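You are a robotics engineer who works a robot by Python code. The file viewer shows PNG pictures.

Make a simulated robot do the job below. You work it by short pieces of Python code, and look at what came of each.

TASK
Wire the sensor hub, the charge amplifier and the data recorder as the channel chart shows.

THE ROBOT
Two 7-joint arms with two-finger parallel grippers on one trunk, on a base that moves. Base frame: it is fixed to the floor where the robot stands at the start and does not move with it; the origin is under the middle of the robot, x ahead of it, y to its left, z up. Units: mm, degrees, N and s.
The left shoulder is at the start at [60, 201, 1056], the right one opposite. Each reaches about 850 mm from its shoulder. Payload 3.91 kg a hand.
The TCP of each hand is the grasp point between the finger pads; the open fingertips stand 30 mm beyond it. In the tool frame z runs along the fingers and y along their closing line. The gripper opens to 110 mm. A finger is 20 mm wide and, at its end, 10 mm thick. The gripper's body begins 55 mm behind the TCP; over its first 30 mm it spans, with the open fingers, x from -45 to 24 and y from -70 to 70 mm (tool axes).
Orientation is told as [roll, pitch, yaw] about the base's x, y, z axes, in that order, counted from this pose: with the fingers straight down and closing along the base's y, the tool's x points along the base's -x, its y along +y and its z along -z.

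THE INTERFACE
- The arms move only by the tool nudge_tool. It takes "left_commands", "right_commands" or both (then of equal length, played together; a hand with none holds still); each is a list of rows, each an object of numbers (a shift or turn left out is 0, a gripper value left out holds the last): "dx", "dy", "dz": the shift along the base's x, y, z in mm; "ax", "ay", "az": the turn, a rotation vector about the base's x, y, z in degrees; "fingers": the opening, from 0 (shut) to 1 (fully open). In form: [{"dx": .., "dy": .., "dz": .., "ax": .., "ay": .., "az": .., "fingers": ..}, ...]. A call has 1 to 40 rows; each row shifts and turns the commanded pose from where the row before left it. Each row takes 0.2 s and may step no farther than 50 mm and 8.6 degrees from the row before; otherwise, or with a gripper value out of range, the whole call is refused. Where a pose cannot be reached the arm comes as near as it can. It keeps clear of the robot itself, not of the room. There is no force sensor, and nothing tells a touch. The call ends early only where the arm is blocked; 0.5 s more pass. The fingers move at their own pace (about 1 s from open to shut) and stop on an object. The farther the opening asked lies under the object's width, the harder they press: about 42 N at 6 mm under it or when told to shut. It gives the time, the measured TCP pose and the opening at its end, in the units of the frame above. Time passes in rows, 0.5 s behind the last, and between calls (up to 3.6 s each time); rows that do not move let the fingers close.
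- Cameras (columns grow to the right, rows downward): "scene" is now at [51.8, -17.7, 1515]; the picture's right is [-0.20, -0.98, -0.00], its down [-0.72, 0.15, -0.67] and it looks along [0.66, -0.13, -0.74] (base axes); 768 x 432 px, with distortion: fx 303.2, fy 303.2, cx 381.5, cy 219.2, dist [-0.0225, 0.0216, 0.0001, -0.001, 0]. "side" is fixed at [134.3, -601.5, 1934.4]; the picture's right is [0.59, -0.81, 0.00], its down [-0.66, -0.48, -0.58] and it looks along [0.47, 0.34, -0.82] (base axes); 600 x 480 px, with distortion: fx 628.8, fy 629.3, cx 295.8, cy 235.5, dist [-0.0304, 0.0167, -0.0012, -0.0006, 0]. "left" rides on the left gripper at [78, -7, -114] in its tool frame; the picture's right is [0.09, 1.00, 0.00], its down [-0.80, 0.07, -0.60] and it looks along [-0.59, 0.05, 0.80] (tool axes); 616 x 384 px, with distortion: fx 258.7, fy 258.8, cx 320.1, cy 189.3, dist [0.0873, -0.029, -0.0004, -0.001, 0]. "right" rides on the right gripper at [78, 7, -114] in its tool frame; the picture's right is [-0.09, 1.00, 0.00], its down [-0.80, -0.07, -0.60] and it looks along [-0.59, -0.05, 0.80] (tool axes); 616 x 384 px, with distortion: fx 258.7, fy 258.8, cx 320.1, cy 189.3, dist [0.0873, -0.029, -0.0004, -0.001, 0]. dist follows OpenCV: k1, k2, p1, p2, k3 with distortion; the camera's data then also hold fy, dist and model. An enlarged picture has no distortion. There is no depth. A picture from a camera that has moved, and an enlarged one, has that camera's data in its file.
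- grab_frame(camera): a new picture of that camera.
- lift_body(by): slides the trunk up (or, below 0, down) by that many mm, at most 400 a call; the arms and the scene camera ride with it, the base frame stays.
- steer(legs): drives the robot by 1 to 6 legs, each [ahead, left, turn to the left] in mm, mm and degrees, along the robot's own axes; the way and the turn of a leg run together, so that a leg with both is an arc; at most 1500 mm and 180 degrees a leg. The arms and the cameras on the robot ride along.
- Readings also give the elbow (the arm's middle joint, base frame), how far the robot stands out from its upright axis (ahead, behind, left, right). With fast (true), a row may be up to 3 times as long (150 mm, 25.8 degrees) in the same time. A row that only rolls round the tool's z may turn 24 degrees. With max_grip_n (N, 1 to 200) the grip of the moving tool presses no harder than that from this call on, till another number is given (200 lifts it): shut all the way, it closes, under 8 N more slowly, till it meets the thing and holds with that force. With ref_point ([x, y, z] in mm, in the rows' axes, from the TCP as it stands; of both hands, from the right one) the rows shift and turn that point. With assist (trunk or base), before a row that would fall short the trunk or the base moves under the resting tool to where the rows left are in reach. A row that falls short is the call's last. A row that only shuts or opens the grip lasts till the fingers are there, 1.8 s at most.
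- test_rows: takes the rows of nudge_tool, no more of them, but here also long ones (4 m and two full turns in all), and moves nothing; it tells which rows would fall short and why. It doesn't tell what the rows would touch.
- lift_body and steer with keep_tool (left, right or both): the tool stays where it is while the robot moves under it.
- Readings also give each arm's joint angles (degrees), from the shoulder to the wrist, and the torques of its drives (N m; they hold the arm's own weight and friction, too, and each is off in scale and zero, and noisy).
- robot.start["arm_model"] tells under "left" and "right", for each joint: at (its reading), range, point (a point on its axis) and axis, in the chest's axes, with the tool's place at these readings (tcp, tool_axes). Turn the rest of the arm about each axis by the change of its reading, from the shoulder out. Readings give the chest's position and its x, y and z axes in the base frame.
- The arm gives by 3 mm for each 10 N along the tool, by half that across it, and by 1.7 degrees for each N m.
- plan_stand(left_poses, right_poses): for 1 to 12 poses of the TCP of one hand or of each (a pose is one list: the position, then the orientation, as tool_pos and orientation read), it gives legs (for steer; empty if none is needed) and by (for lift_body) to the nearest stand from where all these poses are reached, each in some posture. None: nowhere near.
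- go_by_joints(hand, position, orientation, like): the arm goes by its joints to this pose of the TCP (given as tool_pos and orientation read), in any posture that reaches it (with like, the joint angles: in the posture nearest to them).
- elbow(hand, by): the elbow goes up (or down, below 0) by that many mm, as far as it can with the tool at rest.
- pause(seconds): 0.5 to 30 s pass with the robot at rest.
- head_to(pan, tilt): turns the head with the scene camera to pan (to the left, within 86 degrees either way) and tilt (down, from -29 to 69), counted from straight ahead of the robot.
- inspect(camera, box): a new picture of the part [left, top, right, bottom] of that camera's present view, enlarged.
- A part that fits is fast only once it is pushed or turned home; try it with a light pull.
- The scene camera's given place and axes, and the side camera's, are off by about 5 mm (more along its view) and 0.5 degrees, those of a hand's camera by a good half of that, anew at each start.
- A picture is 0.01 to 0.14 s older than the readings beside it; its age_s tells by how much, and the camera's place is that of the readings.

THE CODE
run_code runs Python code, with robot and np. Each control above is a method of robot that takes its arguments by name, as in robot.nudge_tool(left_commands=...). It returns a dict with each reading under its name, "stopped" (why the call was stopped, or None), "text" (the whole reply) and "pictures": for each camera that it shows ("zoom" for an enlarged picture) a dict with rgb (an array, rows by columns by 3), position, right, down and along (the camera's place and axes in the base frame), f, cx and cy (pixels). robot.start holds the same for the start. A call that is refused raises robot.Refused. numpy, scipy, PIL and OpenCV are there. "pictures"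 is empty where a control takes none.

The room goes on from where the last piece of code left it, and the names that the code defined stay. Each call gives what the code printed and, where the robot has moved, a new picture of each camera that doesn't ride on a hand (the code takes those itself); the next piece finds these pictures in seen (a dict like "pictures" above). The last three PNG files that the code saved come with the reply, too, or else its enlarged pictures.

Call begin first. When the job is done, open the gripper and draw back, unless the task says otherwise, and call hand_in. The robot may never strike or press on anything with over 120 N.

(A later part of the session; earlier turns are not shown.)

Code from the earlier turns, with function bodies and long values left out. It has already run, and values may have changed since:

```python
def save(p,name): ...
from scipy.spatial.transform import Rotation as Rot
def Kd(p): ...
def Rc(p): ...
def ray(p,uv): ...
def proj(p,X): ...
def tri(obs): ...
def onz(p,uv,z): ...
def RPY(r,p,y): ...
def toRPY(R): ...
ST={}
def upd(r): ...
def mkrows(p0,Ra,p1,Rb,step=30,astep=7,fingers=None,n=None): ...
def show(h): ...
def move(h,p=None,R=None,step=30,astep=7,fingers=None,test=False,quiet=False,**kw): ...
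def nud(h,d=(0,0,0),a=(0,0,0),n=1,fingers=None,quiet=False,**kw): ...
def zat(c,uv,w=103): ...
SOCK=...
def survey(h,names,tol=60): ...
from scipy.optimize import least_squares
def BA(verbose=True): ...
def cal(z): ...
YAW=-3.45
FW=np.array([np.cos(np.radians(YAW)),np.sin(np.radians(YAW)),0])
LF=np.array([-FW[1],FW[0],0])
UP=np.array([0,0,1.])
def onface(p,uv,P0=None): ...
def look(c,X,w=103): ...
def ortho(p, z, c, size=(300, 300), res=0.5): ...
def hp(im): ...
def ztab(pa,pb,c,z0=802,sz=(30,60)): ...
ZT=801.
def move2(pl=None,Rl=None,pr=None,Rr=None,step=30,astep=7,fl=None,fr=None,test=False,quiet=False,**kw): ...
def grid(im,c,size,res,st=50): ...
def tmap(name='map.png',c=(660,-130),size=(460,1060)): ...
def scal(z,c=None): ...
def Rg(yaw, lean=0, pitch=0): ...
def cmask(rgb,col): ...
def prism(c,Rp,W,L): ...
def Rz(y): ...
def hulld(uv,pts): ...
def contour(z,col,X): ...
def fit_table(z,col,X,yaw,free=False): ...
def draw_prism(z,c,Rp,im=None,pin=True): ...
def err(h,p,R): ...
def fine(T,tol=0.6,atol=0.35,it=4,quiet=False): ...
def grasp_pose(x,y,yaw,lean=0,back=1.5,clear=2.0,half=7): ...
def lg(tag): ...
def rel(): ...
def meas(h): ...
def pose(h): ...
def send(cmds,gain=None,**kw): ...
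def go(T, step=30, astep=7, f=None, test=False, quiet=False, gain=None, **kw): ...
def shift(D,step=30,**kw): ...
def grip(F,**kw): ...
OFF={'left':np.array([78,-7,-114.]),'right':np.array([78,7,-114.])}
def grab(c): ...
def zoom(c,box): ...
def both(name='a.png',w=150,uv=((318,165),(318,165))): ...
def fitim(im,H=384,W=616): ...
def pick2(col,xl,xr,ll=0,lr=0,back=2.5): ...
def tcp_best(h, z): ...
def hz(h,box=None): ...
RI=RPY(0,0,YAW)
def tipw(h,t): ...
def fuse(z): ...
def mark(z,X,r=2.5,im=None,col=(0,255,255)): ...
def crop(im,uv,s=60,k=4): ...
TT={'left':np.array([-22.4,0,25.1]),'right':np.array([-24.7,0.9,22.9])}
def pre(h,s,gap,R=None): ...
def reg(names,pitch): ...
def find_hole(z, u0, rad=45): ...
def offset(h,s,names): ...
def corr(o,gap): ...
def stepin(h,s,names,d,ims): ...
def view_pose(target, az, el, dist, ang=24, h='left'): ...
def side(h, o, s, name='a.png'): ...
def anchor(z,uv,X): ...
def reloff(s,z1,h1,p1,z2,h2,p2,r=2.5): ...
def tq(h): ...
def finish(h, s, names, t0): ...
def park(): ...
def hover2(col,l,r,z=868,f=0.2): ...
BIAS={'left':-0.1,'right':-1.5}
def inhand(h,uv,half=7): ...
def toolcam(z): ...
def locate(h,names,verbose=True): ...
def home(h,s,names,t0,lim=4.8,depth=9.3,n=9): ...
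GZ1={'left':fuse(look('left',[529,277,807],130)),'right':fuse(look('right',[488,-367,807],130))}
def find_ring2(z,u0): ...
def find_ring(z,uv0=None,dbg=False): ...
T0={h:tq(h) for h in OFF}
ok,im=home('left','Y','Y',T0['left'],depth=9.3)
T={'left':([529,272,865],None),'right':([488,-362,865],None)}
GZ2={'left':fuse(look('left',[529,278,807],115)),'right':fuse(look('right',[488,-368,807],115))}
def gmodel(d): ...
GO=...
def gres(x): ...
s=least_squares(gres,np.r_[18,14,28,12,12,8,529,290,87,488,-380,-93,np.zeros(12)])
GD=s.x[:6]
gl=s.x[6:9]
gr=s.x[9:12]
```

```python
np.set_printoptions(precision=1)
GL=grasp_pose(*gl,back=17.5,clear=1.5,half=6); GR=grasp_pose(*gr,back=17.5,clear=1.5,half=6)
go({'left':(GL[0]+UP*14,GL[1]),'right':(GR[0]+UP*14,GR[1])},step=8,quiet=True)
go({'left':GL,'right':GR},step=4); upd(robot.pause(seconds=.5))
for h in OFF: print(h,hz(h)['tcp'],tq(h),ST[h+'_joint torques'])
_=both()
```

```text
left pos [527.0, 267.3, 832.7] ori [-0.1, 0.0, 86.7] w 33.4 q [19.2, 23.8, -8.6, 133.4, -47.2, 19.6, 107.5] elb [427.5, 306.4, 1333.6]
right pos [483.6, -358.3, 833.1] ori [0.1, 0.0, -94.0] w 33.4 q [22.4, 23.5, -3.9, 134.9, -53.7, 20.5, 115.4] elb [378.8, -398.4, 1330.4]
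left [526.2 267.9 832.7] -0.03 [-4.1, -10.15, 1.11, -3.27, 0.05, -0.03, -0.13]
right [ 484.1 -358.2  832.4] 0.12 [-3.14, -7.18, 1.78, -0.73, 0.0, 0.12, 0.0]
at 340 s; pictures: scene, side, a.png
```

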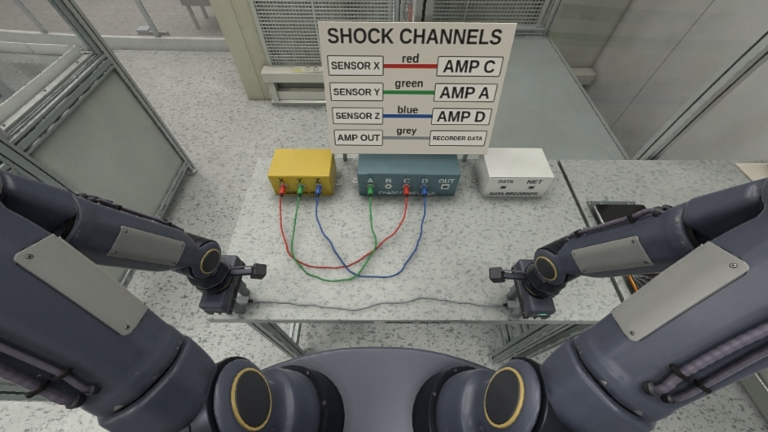

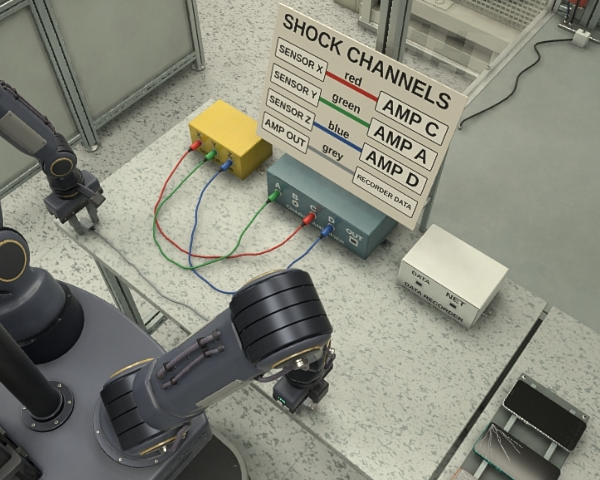

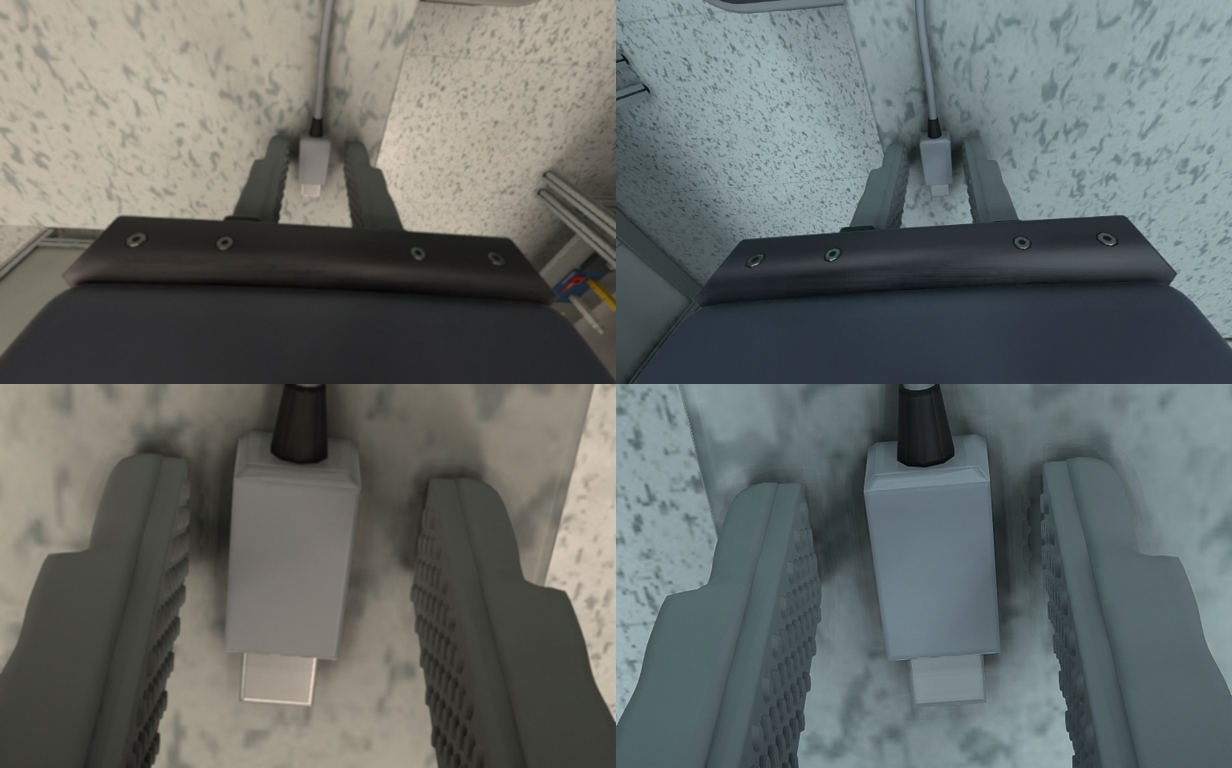

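```python
grip({'left':0,'right':0})
HB0=[266,142,370,207]
Z0={h:hz(h,HB0) for h in OFF}
for h in OFF: print(h,Z0[h]['tcp'],meas(h)[0],pose(h)[0],toRPY(meas(h)[1]))
shift({'left':(2,-4,25),'right':(3,4,25)},step=8,quiet=True)
go({'left':([560,245,990],Rg(82)),'right':([530,-340,990],Rg(-88))},step=15)
go({'left':([600,110,1120],Rg(42)),'right':([580,-270,1120],Rg(-45))},step=20)
T={'left':([640,30,1150],RI),'right':([628,-170,1150],RI)}
go(T,test=True); go(T,step=20); upd(robot.pause(seconds=1))
Z2={h:hz(h,HB0) for h in OFF}
save(np.vstack([np.hstack([fitim(Z[h]['rgb']) for h in OFF]) for Z in(Z0,Z2)]),'a.png')
```

```text
{'left': 15.9, 'right': 15.7}
left [526.1 267.9 832.3] [526.9 267.4 832.2] [527.1 267.7 832.5] [-0.1  0.  86.7]
right [ 484.4 -358.6  832.1] [ 485.2 -358.1  832.2] [ 484.7 -358.9  832.6] [  0.   0. -94.]
left pos [560.1, 244.5, 989.7] ori [0.3, -0.2, 82.0] w 15.9 q [13.7, 1.9, 5.0, 122.1, -24.7, 55.6, 90.8] elb [307.3, 279.8, 1373.2]
right pos [530.4, -340.4, 989.3] ori [-0.2, 0.3, -87.8] w 15.8 q [18.4, 3.0, 11.4, 121.7, -24.9, 55.7, 91.6] elb [274.4, -357.8, 1374.6]
left pos [600.0, 108.8, 1120.3] ori [0.2, 0.1, 42.1] w 15.9 q [-3.4, 7.6, 20.9, 100.8, -21.2, 81.5, 74.7] elb [337.7, 274.9, 1370.3]
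right pos [578.9, -268.5, 1117.8] ori [0.2, -0.2, -44.9] w 15.8 q [6.8, 4.0, 22.3, 101.5, -21.2, 80.7, 61.5] elb [283.3, -356.7, 1373.9]
every row is in reach
left pos [639.9, 30.9, 1148.5] ori [-0.4, -0.1, -3.4] w 15.9 q [-7.0, 21.1, 31.5, 85.4, -26.3, 89.2, 41.1] elb [417.7, 253.2, 1356.8]
right pos [627.8, -170.4, 1148.5] ori [-0.3, -0.1, -3.6] w 15.8 q [-1.4, 19.5, 34.7, 86.6, -27.4, 89.8, 39.0] elb [368.2, -350.0, 1354.2]
at 352 s; pictures: scene, side, a.png
```

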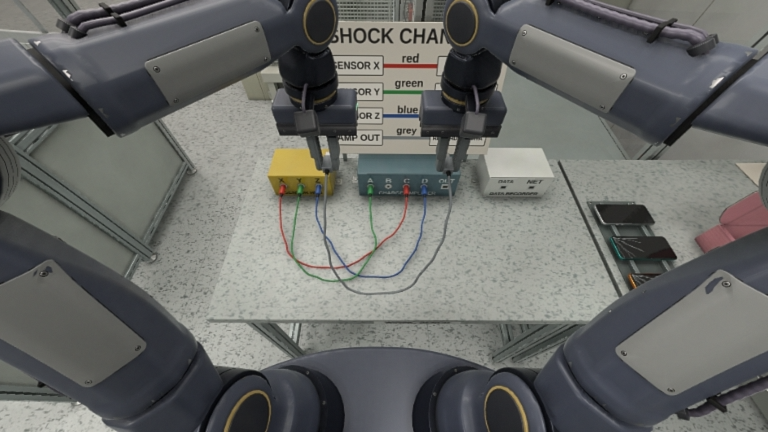

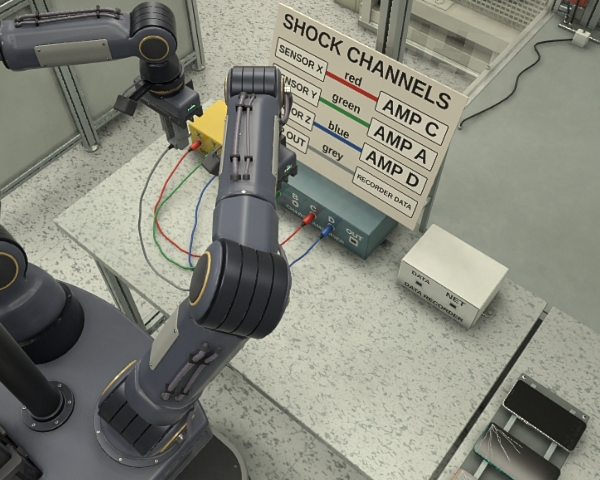

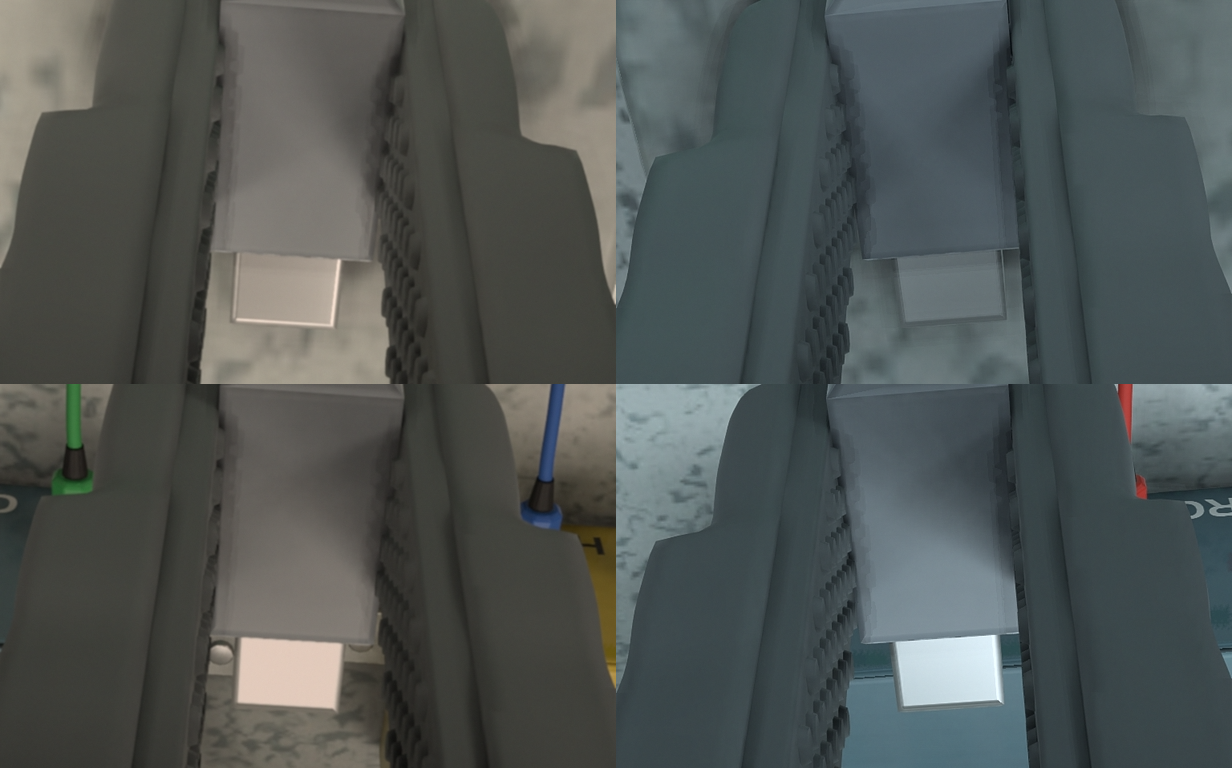

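```python
r=upd(robot.steer(legs=[[0,-185,0]])); upd(robot.pause(seconds=1)); print(ST['robot x, y, heading'],ST['stands out'])
EST={h:list(meas(h)) for h in OFF}
T={'left':([730,-240,1130],RI),'right':([718,-412,1130],RI)}
go(T,test=True); go(T,step=15); upd(robot.pause(seconds=1))
Z2={h:hz(h,HB0) for h in OFF}
za=fuse(look('left',tipw('right',[-26,0,25]))); zb=fuse(look('right',tipw('left',[-26,0,25])))
save(np.vstack([np.hstack([fitim(Z2[h]['rgb']) for h in OFF]),np.hstack([fitim(za['rgb']),fitim(zb['rgb'])])]),'a.png')
```

```text
[207.7, -215.9, -3.4] [472.0, 287.0, 374.0, 387.0]
every row is in reach
left pos [728.5, -240.6, 1127.3] ori [0.0, 0.0, -3.5] w 15.9 q [-18.4, 45.3, 27.1, 56.7, -34.1, 94.9, 41.4] elb [505.9, -20.4, 1304.6]
right pos [717.2, -412.1, 1128.4] ori [0.0, -0.1, -3.6] w 15.8 q [1.8, 32.1, 29.4, 68.3, -33.3, 92.0, 26.5] elb [426.3, -533.5, 1323.6]
at 358 s; pictures: scene, side, a.png
```

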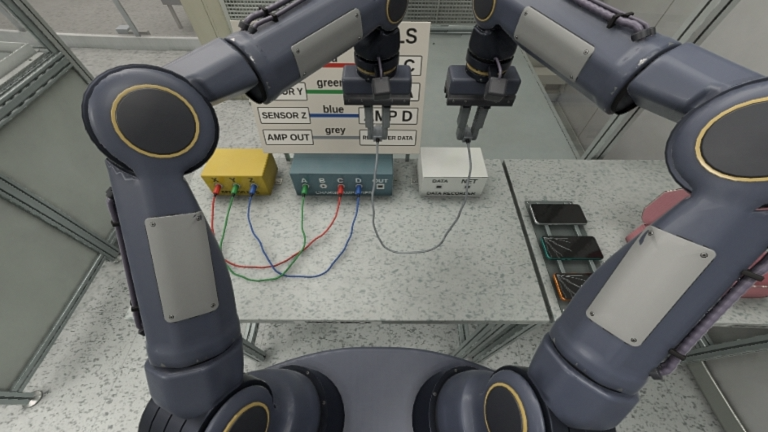

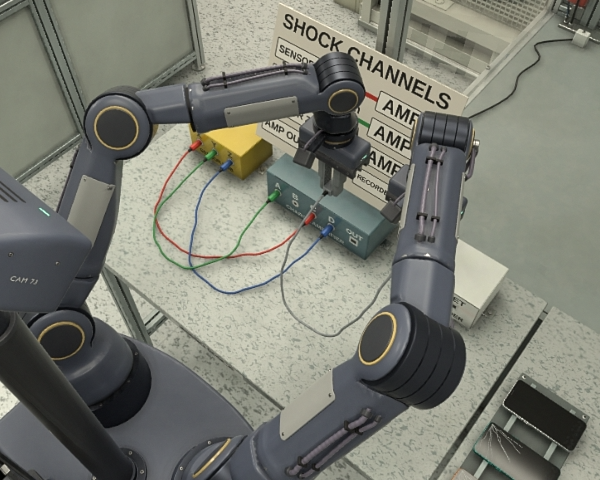

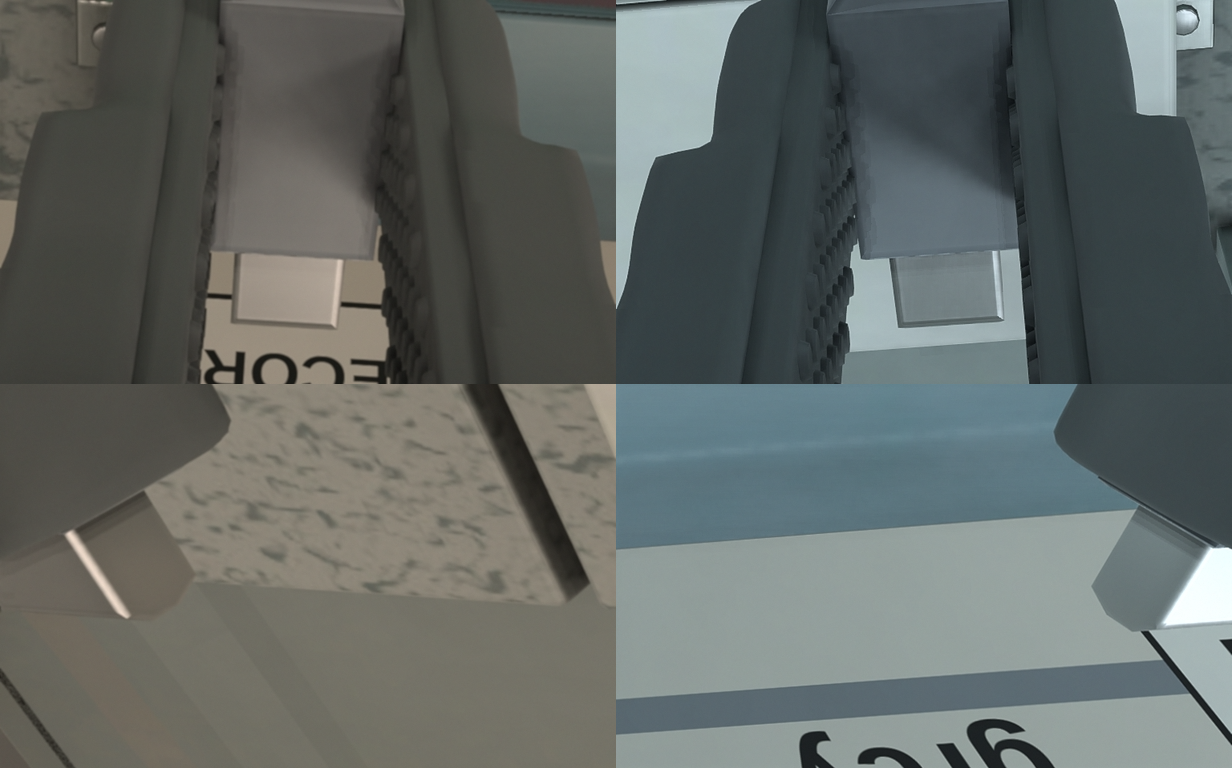

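```python
np.set_printoptions(precision=2)
PT={'left':{'F+':(376,260),'F-':(214,249),'R+':(403,15),'R-':(221,2),'T+':(338,328),'T-':(231,322)},
    'right':{'F+':(402,249),'F-':(244,259),'R+':(393,2),'R-':(212,14),'T+':(388,321),'T-':(282,328)}}
M=gmodel(GD); Rt=np.diag([-1.,1,-1]); GP={}
for h in OFF:
    tc=toolcam(Z2[h]); zt=Z0[h]['tcp'][2]-(ZT+6)+BIAS[h]
    def f(x,fix):
        Rp=Rt@Rot.from_euler('ZYX',x[3:6],degrees=True).as_matrix()
        return np.r_[np.concatenate([proj(tc,x[:3]+Rp@np.array(M[k]))-u for k,u in PT[h].items()]),(x[2]-zt)/fix,x[4]/1.0,x[5]/0.5]
    for fix in(100,0.05):
        s=least_squares(f,[-17,0,25,0,0,0],args=(fix,)); print(h,'zt',round(zt,2),s.x,np.abs(s.fun).max())
    GP[h]=s.x
for h,uv,zo,uo in[('left',(235,319),zb,(549,241)),('right',(386,317),za,(127,233))]:
    X,e=tri([(Z2[h],uv),(zo,uo)]); R=Z2[h]['tool'][1]; print(h,'tri corner',R.T@(X-Z2[h]['tcp']),e,' model top z',GP[h][2]-GD[5]/2)
```

```text
left zt 25.17 [-18.     0.39  25.77   0.58   0.28   0.09] 2.840542908121421
left zt 25.17 [-17.56   0.36  25.17   0.59   0.64   0.09] 3.2256626228103187
right zt 24.19 [-17.88   1.06  24.72  -0.41  -0.46   0.29] 4.087397552925609
right zt 24.19 [-17.5    1.09  24.19  -0.43  -0.15   0.3 ] 4.418319125182734
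left tri corner [-27.36  -5.5   19.74] [0.15, 0.15]  model top z 21.486603162714346
right tri corner [-26.56   6.61  18.83] [0.09, 0.09]  model top z 20.510668525824386
at 358 s; pictures: none, as the robot has not moved
```

```python
np.set_printoptions(precision=1)
RG={}
for h in OFF:
    x=GP[h].copy(); x[2]-=0.5; x[0]+=0.35
    Rp=Rt@Rot.from_euler('ZYX',x[3:6],degrees=True).as_matrix()
    TT[h]=x[:3]+Rp@np.array([12-2.5,0,0])   # a point 2.5 mm behind the tongue's tip, as for the pins
    RG[h]=RPY(0,0,YAW-x[3]); print(h,TT[h],toRPY(RG[h]))
pl,_=pre('left','OUT',45,RG['left']); pr,_=pre('right','DATA',45,RG['right'])
go({'left':(pl+UP*130,RG['left']),'right':(pr+UP*130,RG['right'])},step=12,quiet=True)
go({'left':(pl+UP*40+FW*15,None),'right':(pr+UP*40+FW*15,None)},step=12,quiet=True)
go({'left':pre('left','OUT',8,RG['left']),'right':pre('right','DATA',8,RG['right'])},step=10); upd(robot.pause(seconds=.5))
HB=[266,160,370,225]
Z3={h:hz(h) for h in OFF}
za=fuse(look('left',SOCK['DATA'])); zb=fuse(look('right',SOCK['OUT']))
T0={h:tq(h) for h in OFF}; print(T0)
save(np.vstack([np.hstack([grab('left')['rgb'],grab('right')['rgb']]),np.hstack([fitim(Z3[h]['rgb']) for h in OFF]),np.hstack([fitim(za['rgb']),fitim(zb['rgb'])])]),'a.png')
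```

```text
left [-26.7   0.5  24.8] [ 0.  0. -4.]
right [-26.7   1.   23.7] [ 0.  0. -3.]
left pos [779.4, -243.9, 870.8] ori [0.0, 0.1, -3.9] w 15.9 q [-10.0, 65.6, 20.9, 65.0, -42.0, 65.8, 42.5] elb [581.0, -35.4, 1207.3]
right pos [767.8, -410.8, 869.9] ori [0.0, 0.0, -3.1] w 15.8 q [7.7, 55.1, 21.9, 75.9, -44.1, 61.7, 30.6] elb [522.9, -535.0, 1224.2]
{'left': -0.02, 'right': 0.13}
at 366 s; pictures: scene, side, a.png
```

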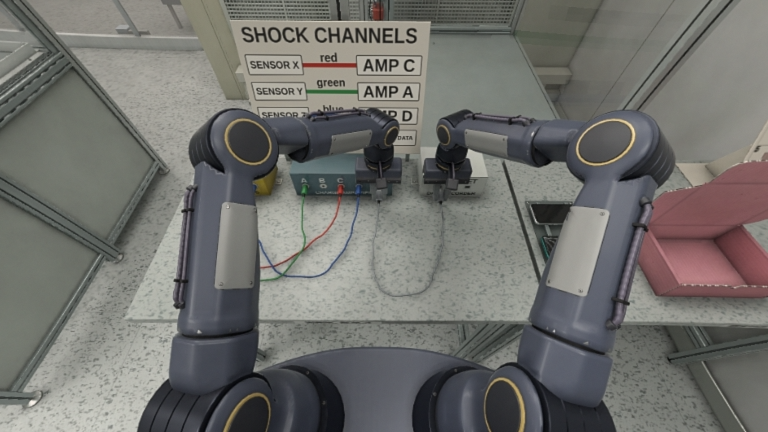

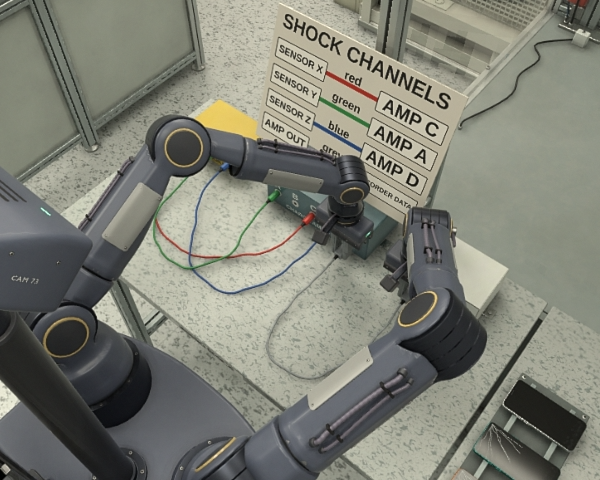

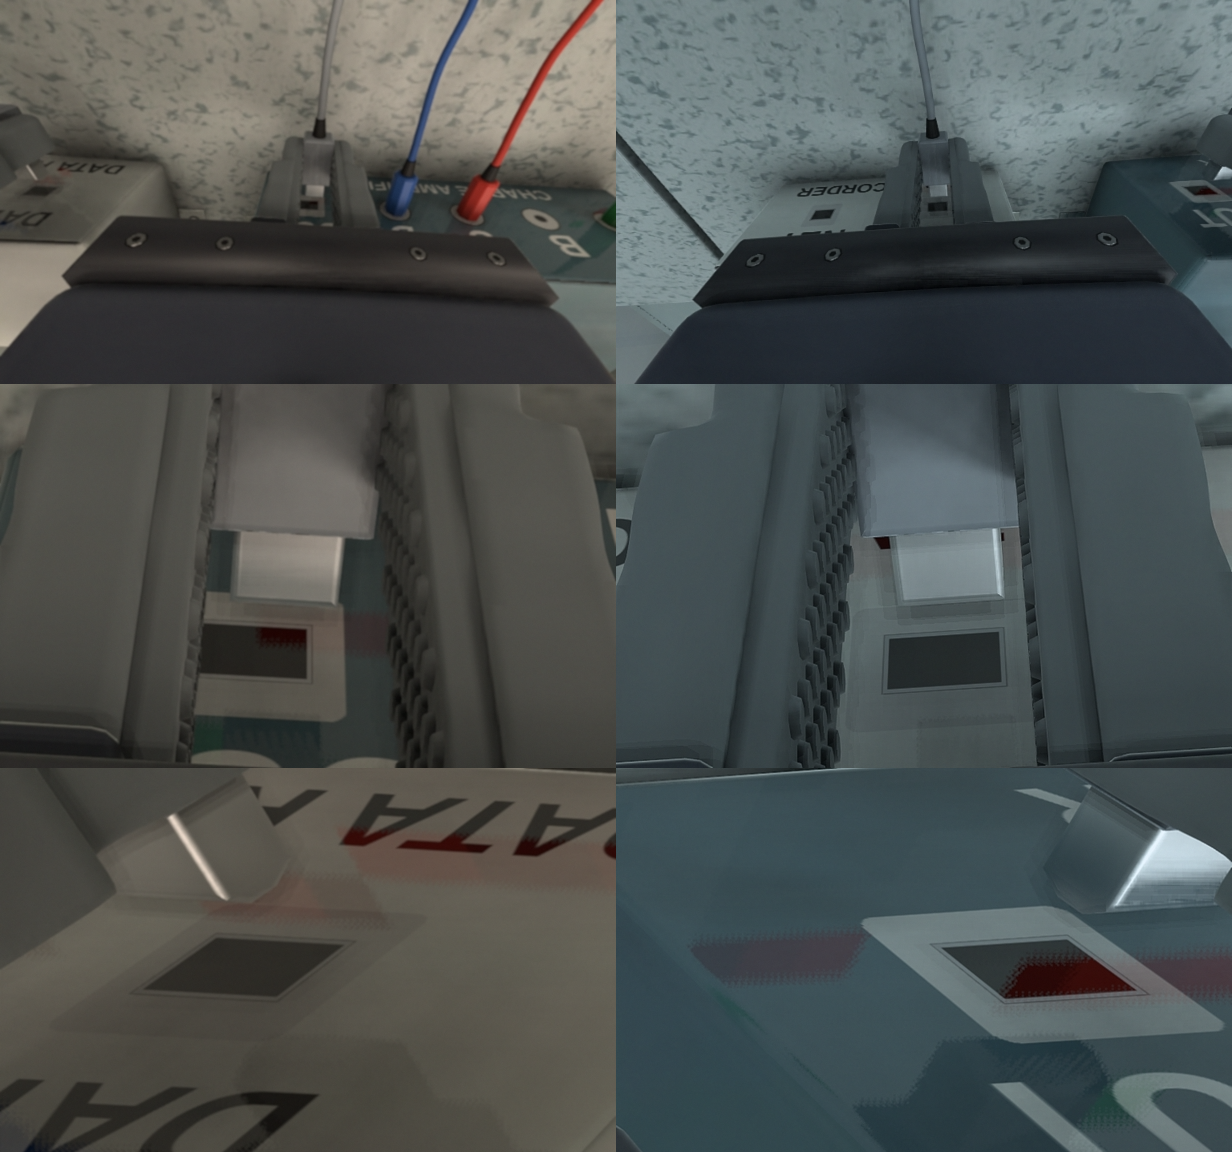

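```python
np.set_printoptions(precision=2)
HW,HH=13.4,9.1
def sp(s,f,l,u): return SOCK[s]+FW*f+LF*l+UP*u
def hole_anchor(z,s,pts,sig=0.7):
    def f(d):
        q=dict(z); q['position']=z['position']+d
        return np.r_[np.concatenate([proj(q,sp(s,0,k[0]*HW/2,k[1]*HH/2))-u for k,u in pts.items()]),d/sig*0.5]
    r=least_squares(f,np.zeros(3)); q=dict(z); q['position']=z['position']+r.x; return q,r
def tongue(s,views):
    Q=[]
    for z,hp_,tp in views:
        q,r=hole_anchor(z,s,hp_); Q.append((q,tp)); print('  anchor',r.x,'res',np.abs(r.fun[:-3]).max().round(1))
    def f(x): return np.r_[np.concatenate([proj(q,sp(s,-x[0],x[1]+k[0]*x[3]/2,x[2]+k[1]*x[4]/2))-u for q,tp in Q for k,u in tp.items()]),(x[3]-11.7)/.5,(x[4]-7.5)/.5]
    r=least_squares(f,[8,0,0,12,7.5]); print(s,'corner gap,left,up,w,h',r.x,'res',np.abs(r.fun).max().round(1)); return r.x,Q
xr_,Qr=tongue('DATA',[(Z3['right'],{(-1,-1):(274,254),(1,-1):(384,247),(-1,1):(271,305),(1,1):(386,298)},{(-1,1):(283,219),(1,1):(387,213)}),
 (za,{(-1,-1):(216,170),(1,-1):(344,172),(-1,1):(143,226),(1,1):(276,229)},{(1,1):(227,131),(1,-1):(291,94),(-1,1):(116,125)})])
xl_,Ql=tongue('OUT',[(Z3['left'],{(1,-1):(306,243),(1,1):(307,295)},{(1,1):(336,218),(-1,1):(235,212)}),
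 (zb,{(-1,-1):(326,178),(1,-1):(453,172),(-1,1):(389,230),(1,1):(522,223)},{(-1,1):(497,138),(-1,-1):(429,100),(1,1):(606,135)})])
save(np.hstack([crop(za['rgb'],(210,130),130,2),crop(zb['rgb'],(490,130),130,2)]),'a.png')
```

```text
anchor [-2.13  1.23  0.48] res 1.3
  anchor [-2.04  3.04  0.52] res 5.2
DATA corner gap,left,up,w,h [11.43  1.57 -0.06 10.99  7.3 ] res 3.8
  anchor [-0.37  3.05 -0.77] res 0.7
  anchor [-1.86 -0.01  1.16] res 1.2
OUT corner gap,left,up,w,h [11.08  3.61  0.68 10.79  8.01] res 3.1
at 366 s; pictures: a.png
```

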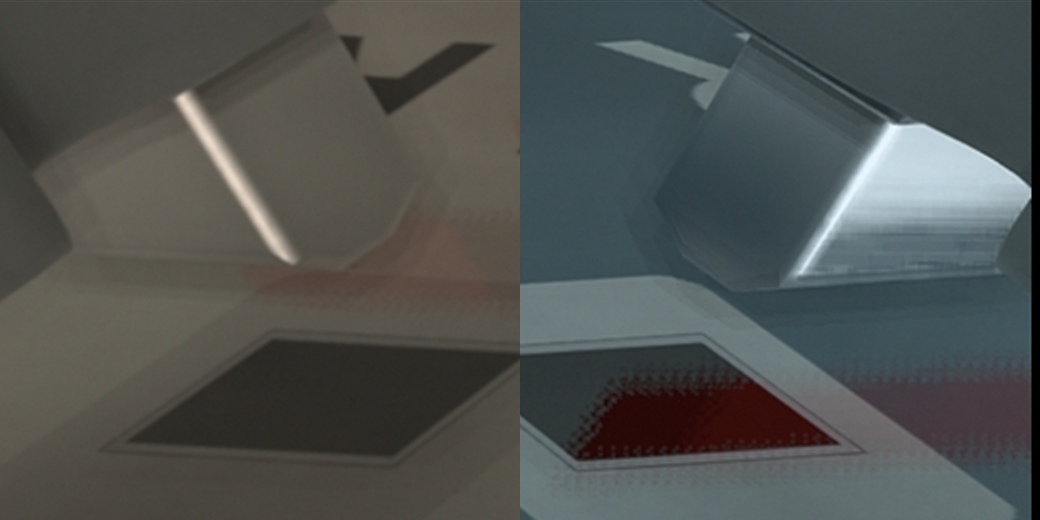

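```python
shift({'left':corr(xl_,5.5),'right':corr(xr_,5.5)},step=3,quiet=True,gain=0); upd(robot.pause(seconds=1))
def views(name='a.png'):
    global Z3,za,zb
    Z3={h:hz(h) for h in OFF}
    za=fuse(look('left',SOCK['DATA'])); zb=fuse(look('right',SOCK['OUT']))
    save(np.vstack([np.hstack([fitim(Z3[h]['rgb']) for h in OFF]),np.hstack([fitim(za['rgb']),fitim(zb['rgb'])])]),name)
views(); show('left'); show('right')
```

```text
left pos [784.1, -248.5, 870.6] ori [0.0, 0.1, -3.9] w 15.9 q [-10.3, 66.6, 20.9, 63.0, -41.9, 66.6, 41.9] elb [580.2, -40.6, 1199.8]
right pos [775.0, -411.8, 870.7] ori [0.0, 0.0, -3.1] w 15.8 q [7.7, 55.8, 21.8, 74.2, -43.9, 62.4, 29.7] elb [521.1, -537.1, 1223.4]
at 368 s; pictures: scene, side, a.png
```

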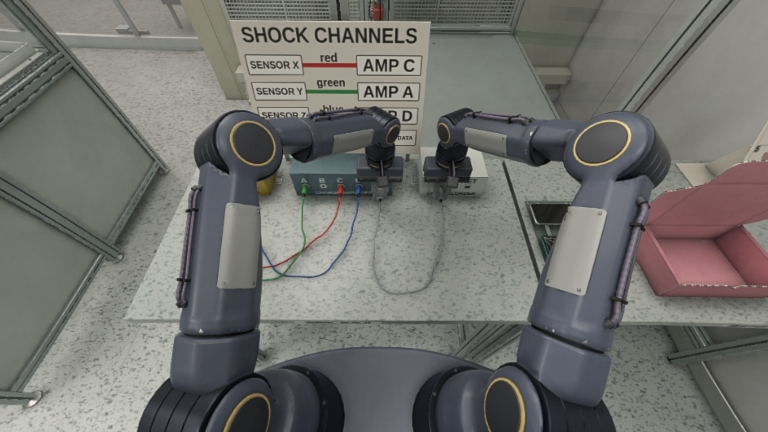

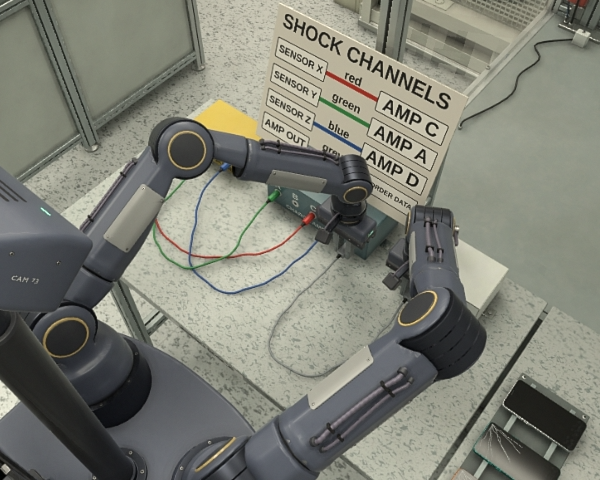

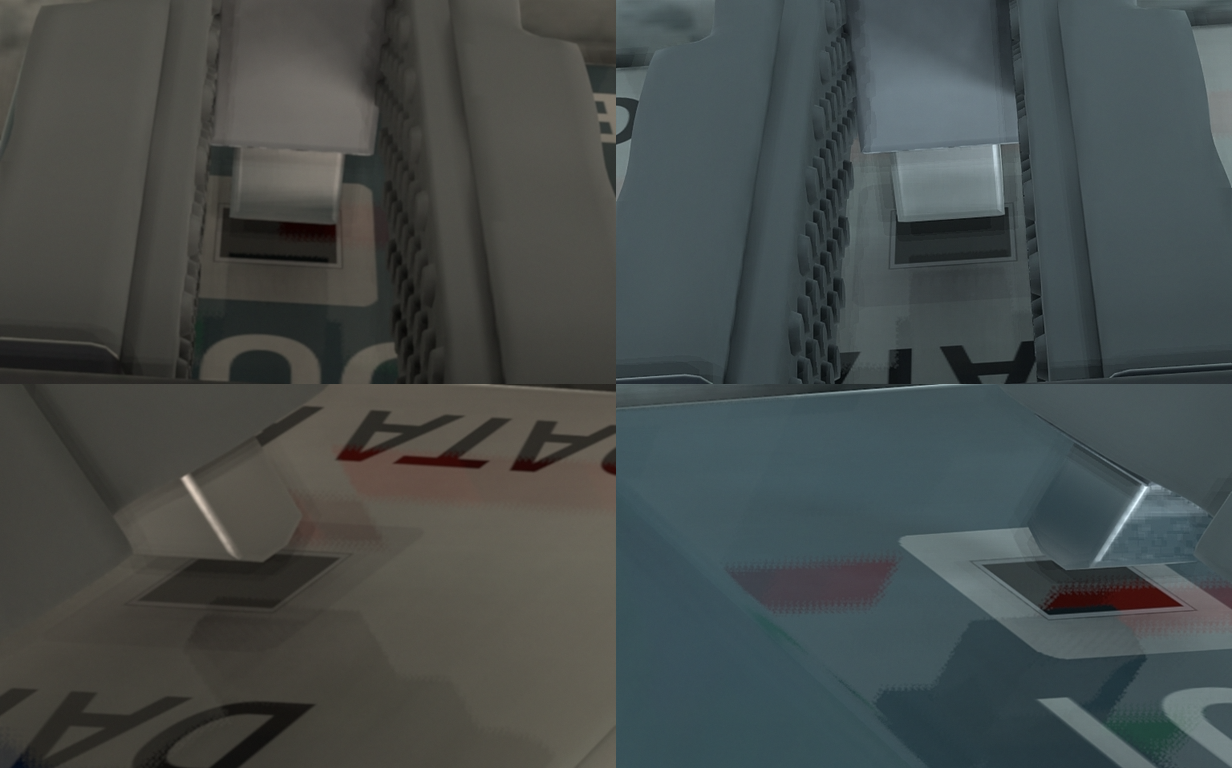

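```python
xr_,Qr=tongue('DATA',[(Z3['right'],{(1,-1):(392,208),(-1,1):(278,264),(1,1):(394,257)},{(-1,1):(283,219),(1,1):(387,213)}),
 (za,{(1,-1):(339,173),(-1,1):(139,217),(1,1):(272,224)},{(1,1):(236,172),(1,-1):(301,130),(-1,1):(130,167)})])
xl_,Ql=tongue('OUT',[(Z3['left'],{(-1,-1):(222,209),(-1,1):(220,257),(1,1):(335,263)},{(1,1):(336,218),(-1,1):(235,212)}),
 (zb,{(-1,-1):(367,179),(-1,1):(432,231),(1,1):(567,222)},{(-1,1):(481,180),(-1,-1):(412,141),(1,1):(585,176)})])
```

```text
anchor [-2.6   1.09  0.53] res 1.4
  anchor [-2.34  4.45  1.8 ] res 3.4
DATA corner gap,left,up,w,h [ 5.82  0.35 -0.08 10.77  7.86] res 3.5
  anchor [-2.64  3.19  2.07] res 2.1
  anchor [-2.57 -1.02  1.26] res 1.9
OUT corner gap,left,up,w,h [ 5.75  0.48  0.15 10.67  7.95] res 5.1
at 368 s; pictures: none, as the robot has not moved
```

```python
np.set_printoptions(precision=1)
def gstep(h,s,d,ims):
    o='right' if h=='left' else 'left'
    shift({h:d},step=2,quiet=True,gain=0); upd(robot.pause(seconds=.5))
    z=hz(h); e=z['tcp']+z['tool'][1]@TT[h]-SOCK[s]
    print('tip gap,left,up',np.array([-(e@FW)-2.5,e@LF,e[2]]),'lag',round(float((pose(h)[0]-z['tcp'])@FW),1),'tq',ST[h+'_joint torques'][3:],'ori',ST[h+'_orientation'])
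    zo=look(o,SOCK[s]); u=proj(zo,SOCK[s]); u0=int(np.clip(u[0]-154,0,308))
    ims.append(np.vstack([fitim(z['rgb'])[:,154:462],fitim(zo['rgb'])[:,u0:u0+308]])); return -(e@FW)-2.5
ims=[]
gstep('left','OUT',corr(xl_,2.5),ims)
for i in range(3):
    gstep('left','OUT',FW*2.0,ims)
    if T0['left']-tq('left')>2: break
save(np.hstack(ims),'a.png')
```

```text
tip gap,left,up [ 0.3 -3.5 -0.3] lag 1.2 tq [-5.91, 0.06, -0.03, -0.14] ori [0.0, 0.1, -3.9]
tip gap,left,up [-2.  -2.6 -0.3] lag 0.9 tq [-6.14, 0.07, -0.04, -0.13] ori [0.0, 0.1, -3.9]
tip gap,left,up [-3.4 -2.7 -0.8] lag 1.5 tq [-7.3, 0.02, -0.51, -0.16] ori [0.0, 0.3, -3.9]
tip gap,left,up [-5.1 -2.   0.7] lag 1.8 tq [-7.5, -0.07, -0.94, -0.2] ori [0.0, 0.3, -3.8]
at 372 s; pictures: scene, side, a.png
```

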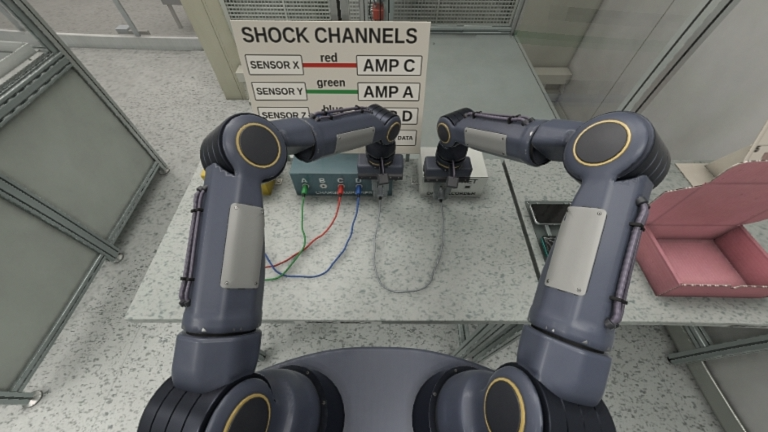

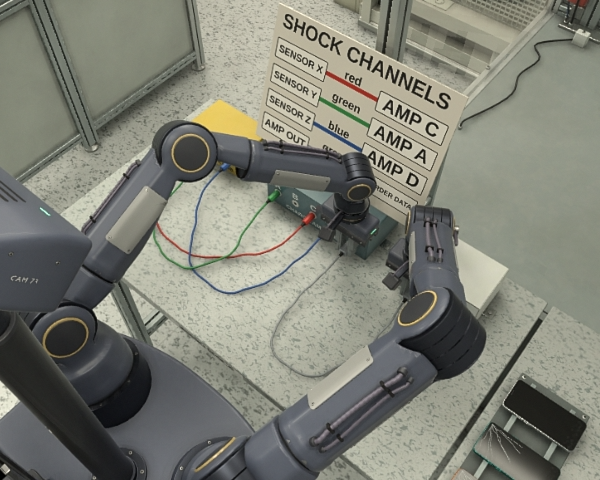

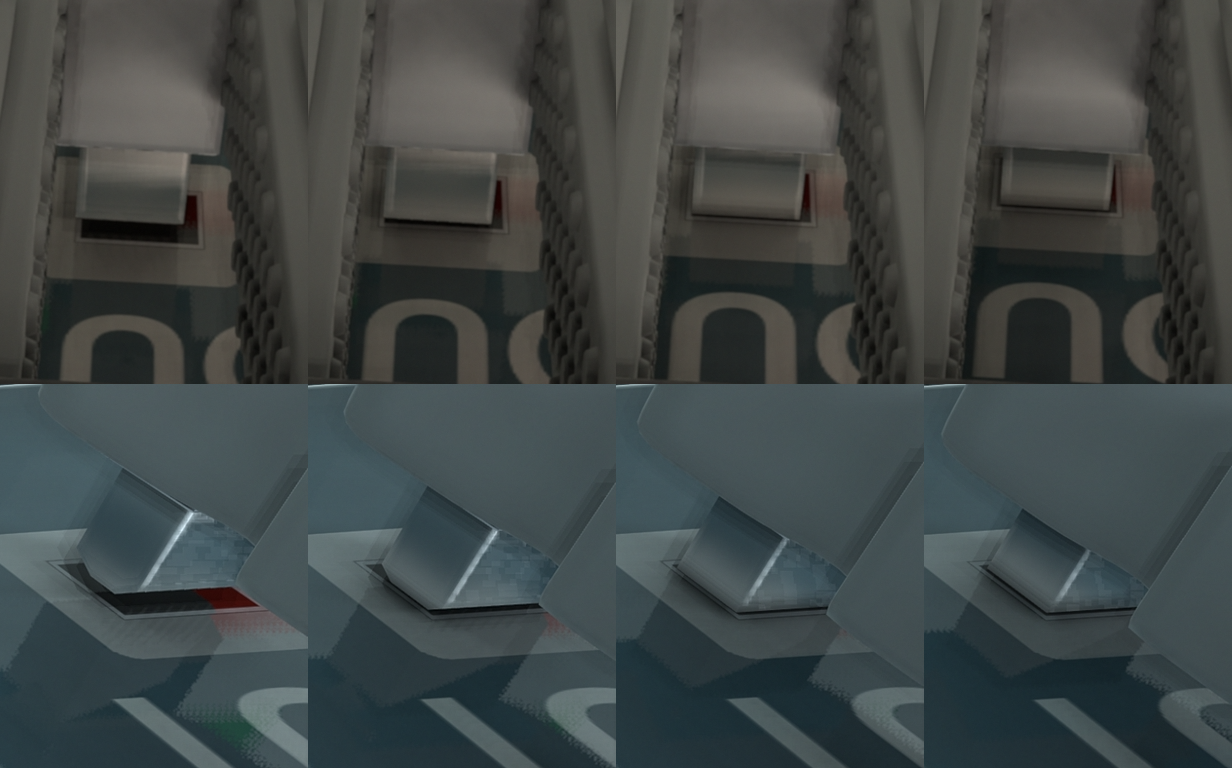

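```python
ims=[]
for i in range(9):
    gstep('left','OUT',FW*2.5,ims)
    if T0['left']-tq('left')>4.8: break
save(np.hstack(ims[-5:]),'a.png')
```

```text
tip gap,left,up [-8.1 -1.8 -0.4] lag 1.2 tq [-7.32, -0.12, -0.91, -0.2] ori [0.0, 0.3, -3.7]
NOTE left off by [-2.9  2.1  0.7]
tip gap,left,up [-9.2 -1.8 -0.7] lag 2.6 tq [-8.76, -0.61, -1.6, -0.21] ori [0.0, 0.6, -3.9]
NOTE left off by [-5.   2.  -0.4]
tip gap,left,up [-9.9 -2.  -1. ] lag 4.2 tq [-9.75, -0.93, -2.08, -0.2] ori [0.0, 0.8, -3.9]
tip gap,left,up [-13.4  -2.6  -0.8] lag 3.3 tq [-9.28, -0.82, -1.98, -0.18] ori [0.1, 0.8, -3.9]
NOTE left off by [-4.4  1.9  1. ]
tip gap,left,up [-15.   -1.9  -0.7] lag 4.1 tq [-9.98, -0.98, -2.31, -0.24] ori [0.1, 0.9, -3.7]
NOTE left off by [-6.7  1.9  1.1]
tip gap,left,up [-15.3  -1.8  -0.9] lag 6.2 tq [-11.33, -1.26, -3.39, -0.3] ori [0.3, 1.1, -3.6]
NOTE left off by [-9.   1.9  1.2]
tip gap,left,up [-15.8  -2.2  -0.6] lag 8.0 tq [-13.38, -2.07, -5.11, -0.32] ori [0.3, 1.5, -3.7]
at 380 s; pictures: scene, side, a.png
```

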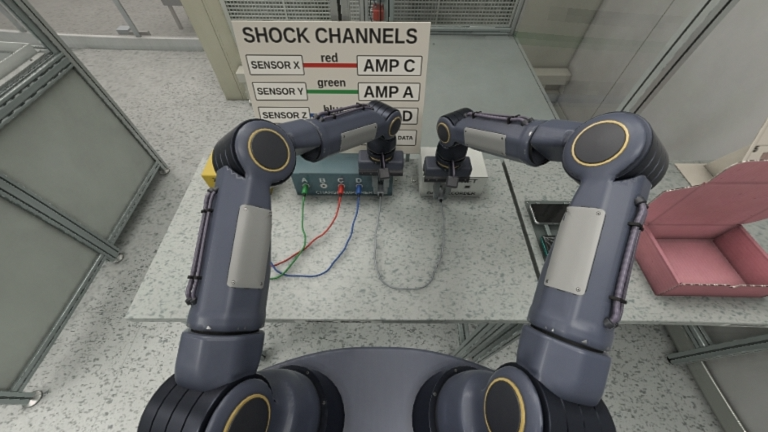

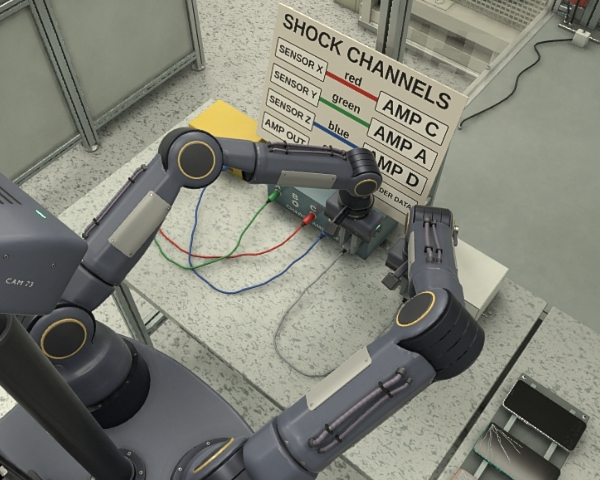

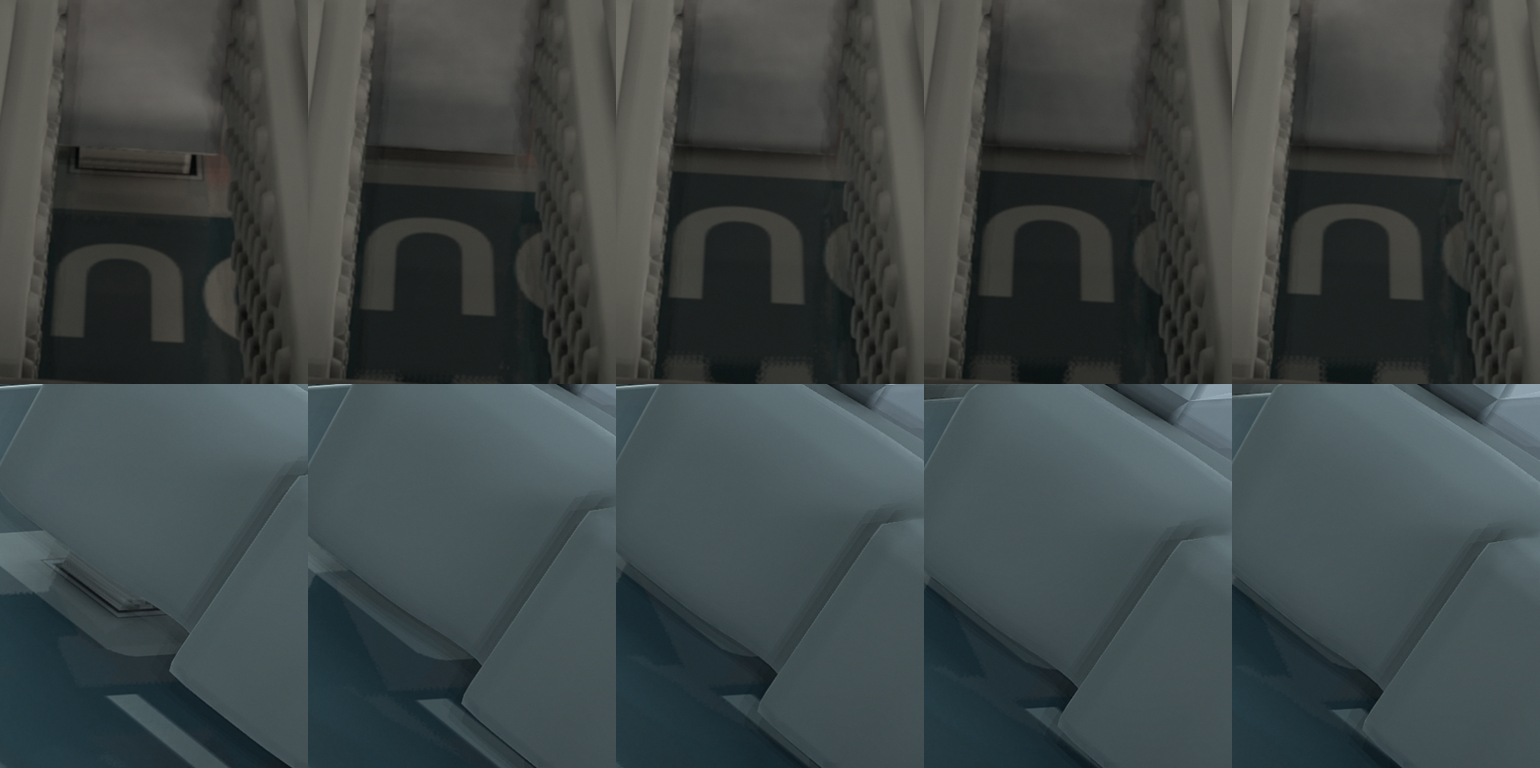

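```python
save(finish('left','OUT','B',T0['left']),'b.png')
ims=[]
gstep('right','DATA',corr(xr_,2.5),ims)
for i in range(3):
    gstep('right','DATA',FW*2.0,ims)
    if T0['right']-tq('right')>2: break
save(np.hstack(ims),'a.png')
```

```text
no socket seen
   OUT gap,left,up [-13.61, -2.34, -0.3] ori [ 0.  -0.2 -3.8]
pull torque 0.46
NOTE left off by [-5.7  1.9  1. ]
press -2.39
rest 0.07
{'left': 36.9}
tip gap,left,up [-1.1 -2.3 -0.7] lag -0.0 tq [-3.86, 0.03, 0.16, 0.02] ori [0.0, 0.0, -3.1]
tip gap,left,up [-2.  -2.  -0.3] lag 1.0 tq [-3.74, 0.01, 0.14, 0.05] ori [0.0, 0.0, -3.1]
tip gap,left,up [-4.7 -1.9 -0.7] lag 0.3 tq [-4.76, -0.33, -0.11, 0.04] ori [0.2, 0.1, -3.1]
tip gap,left,up [-5.  -1.1 -0.3] lag 1.9 tq [-5.09, -0.38, -0.59, 0.06] ori [0.0, 0.3, -3.0]
at 394 s; pictures: scene, side, b.png, a.png
```

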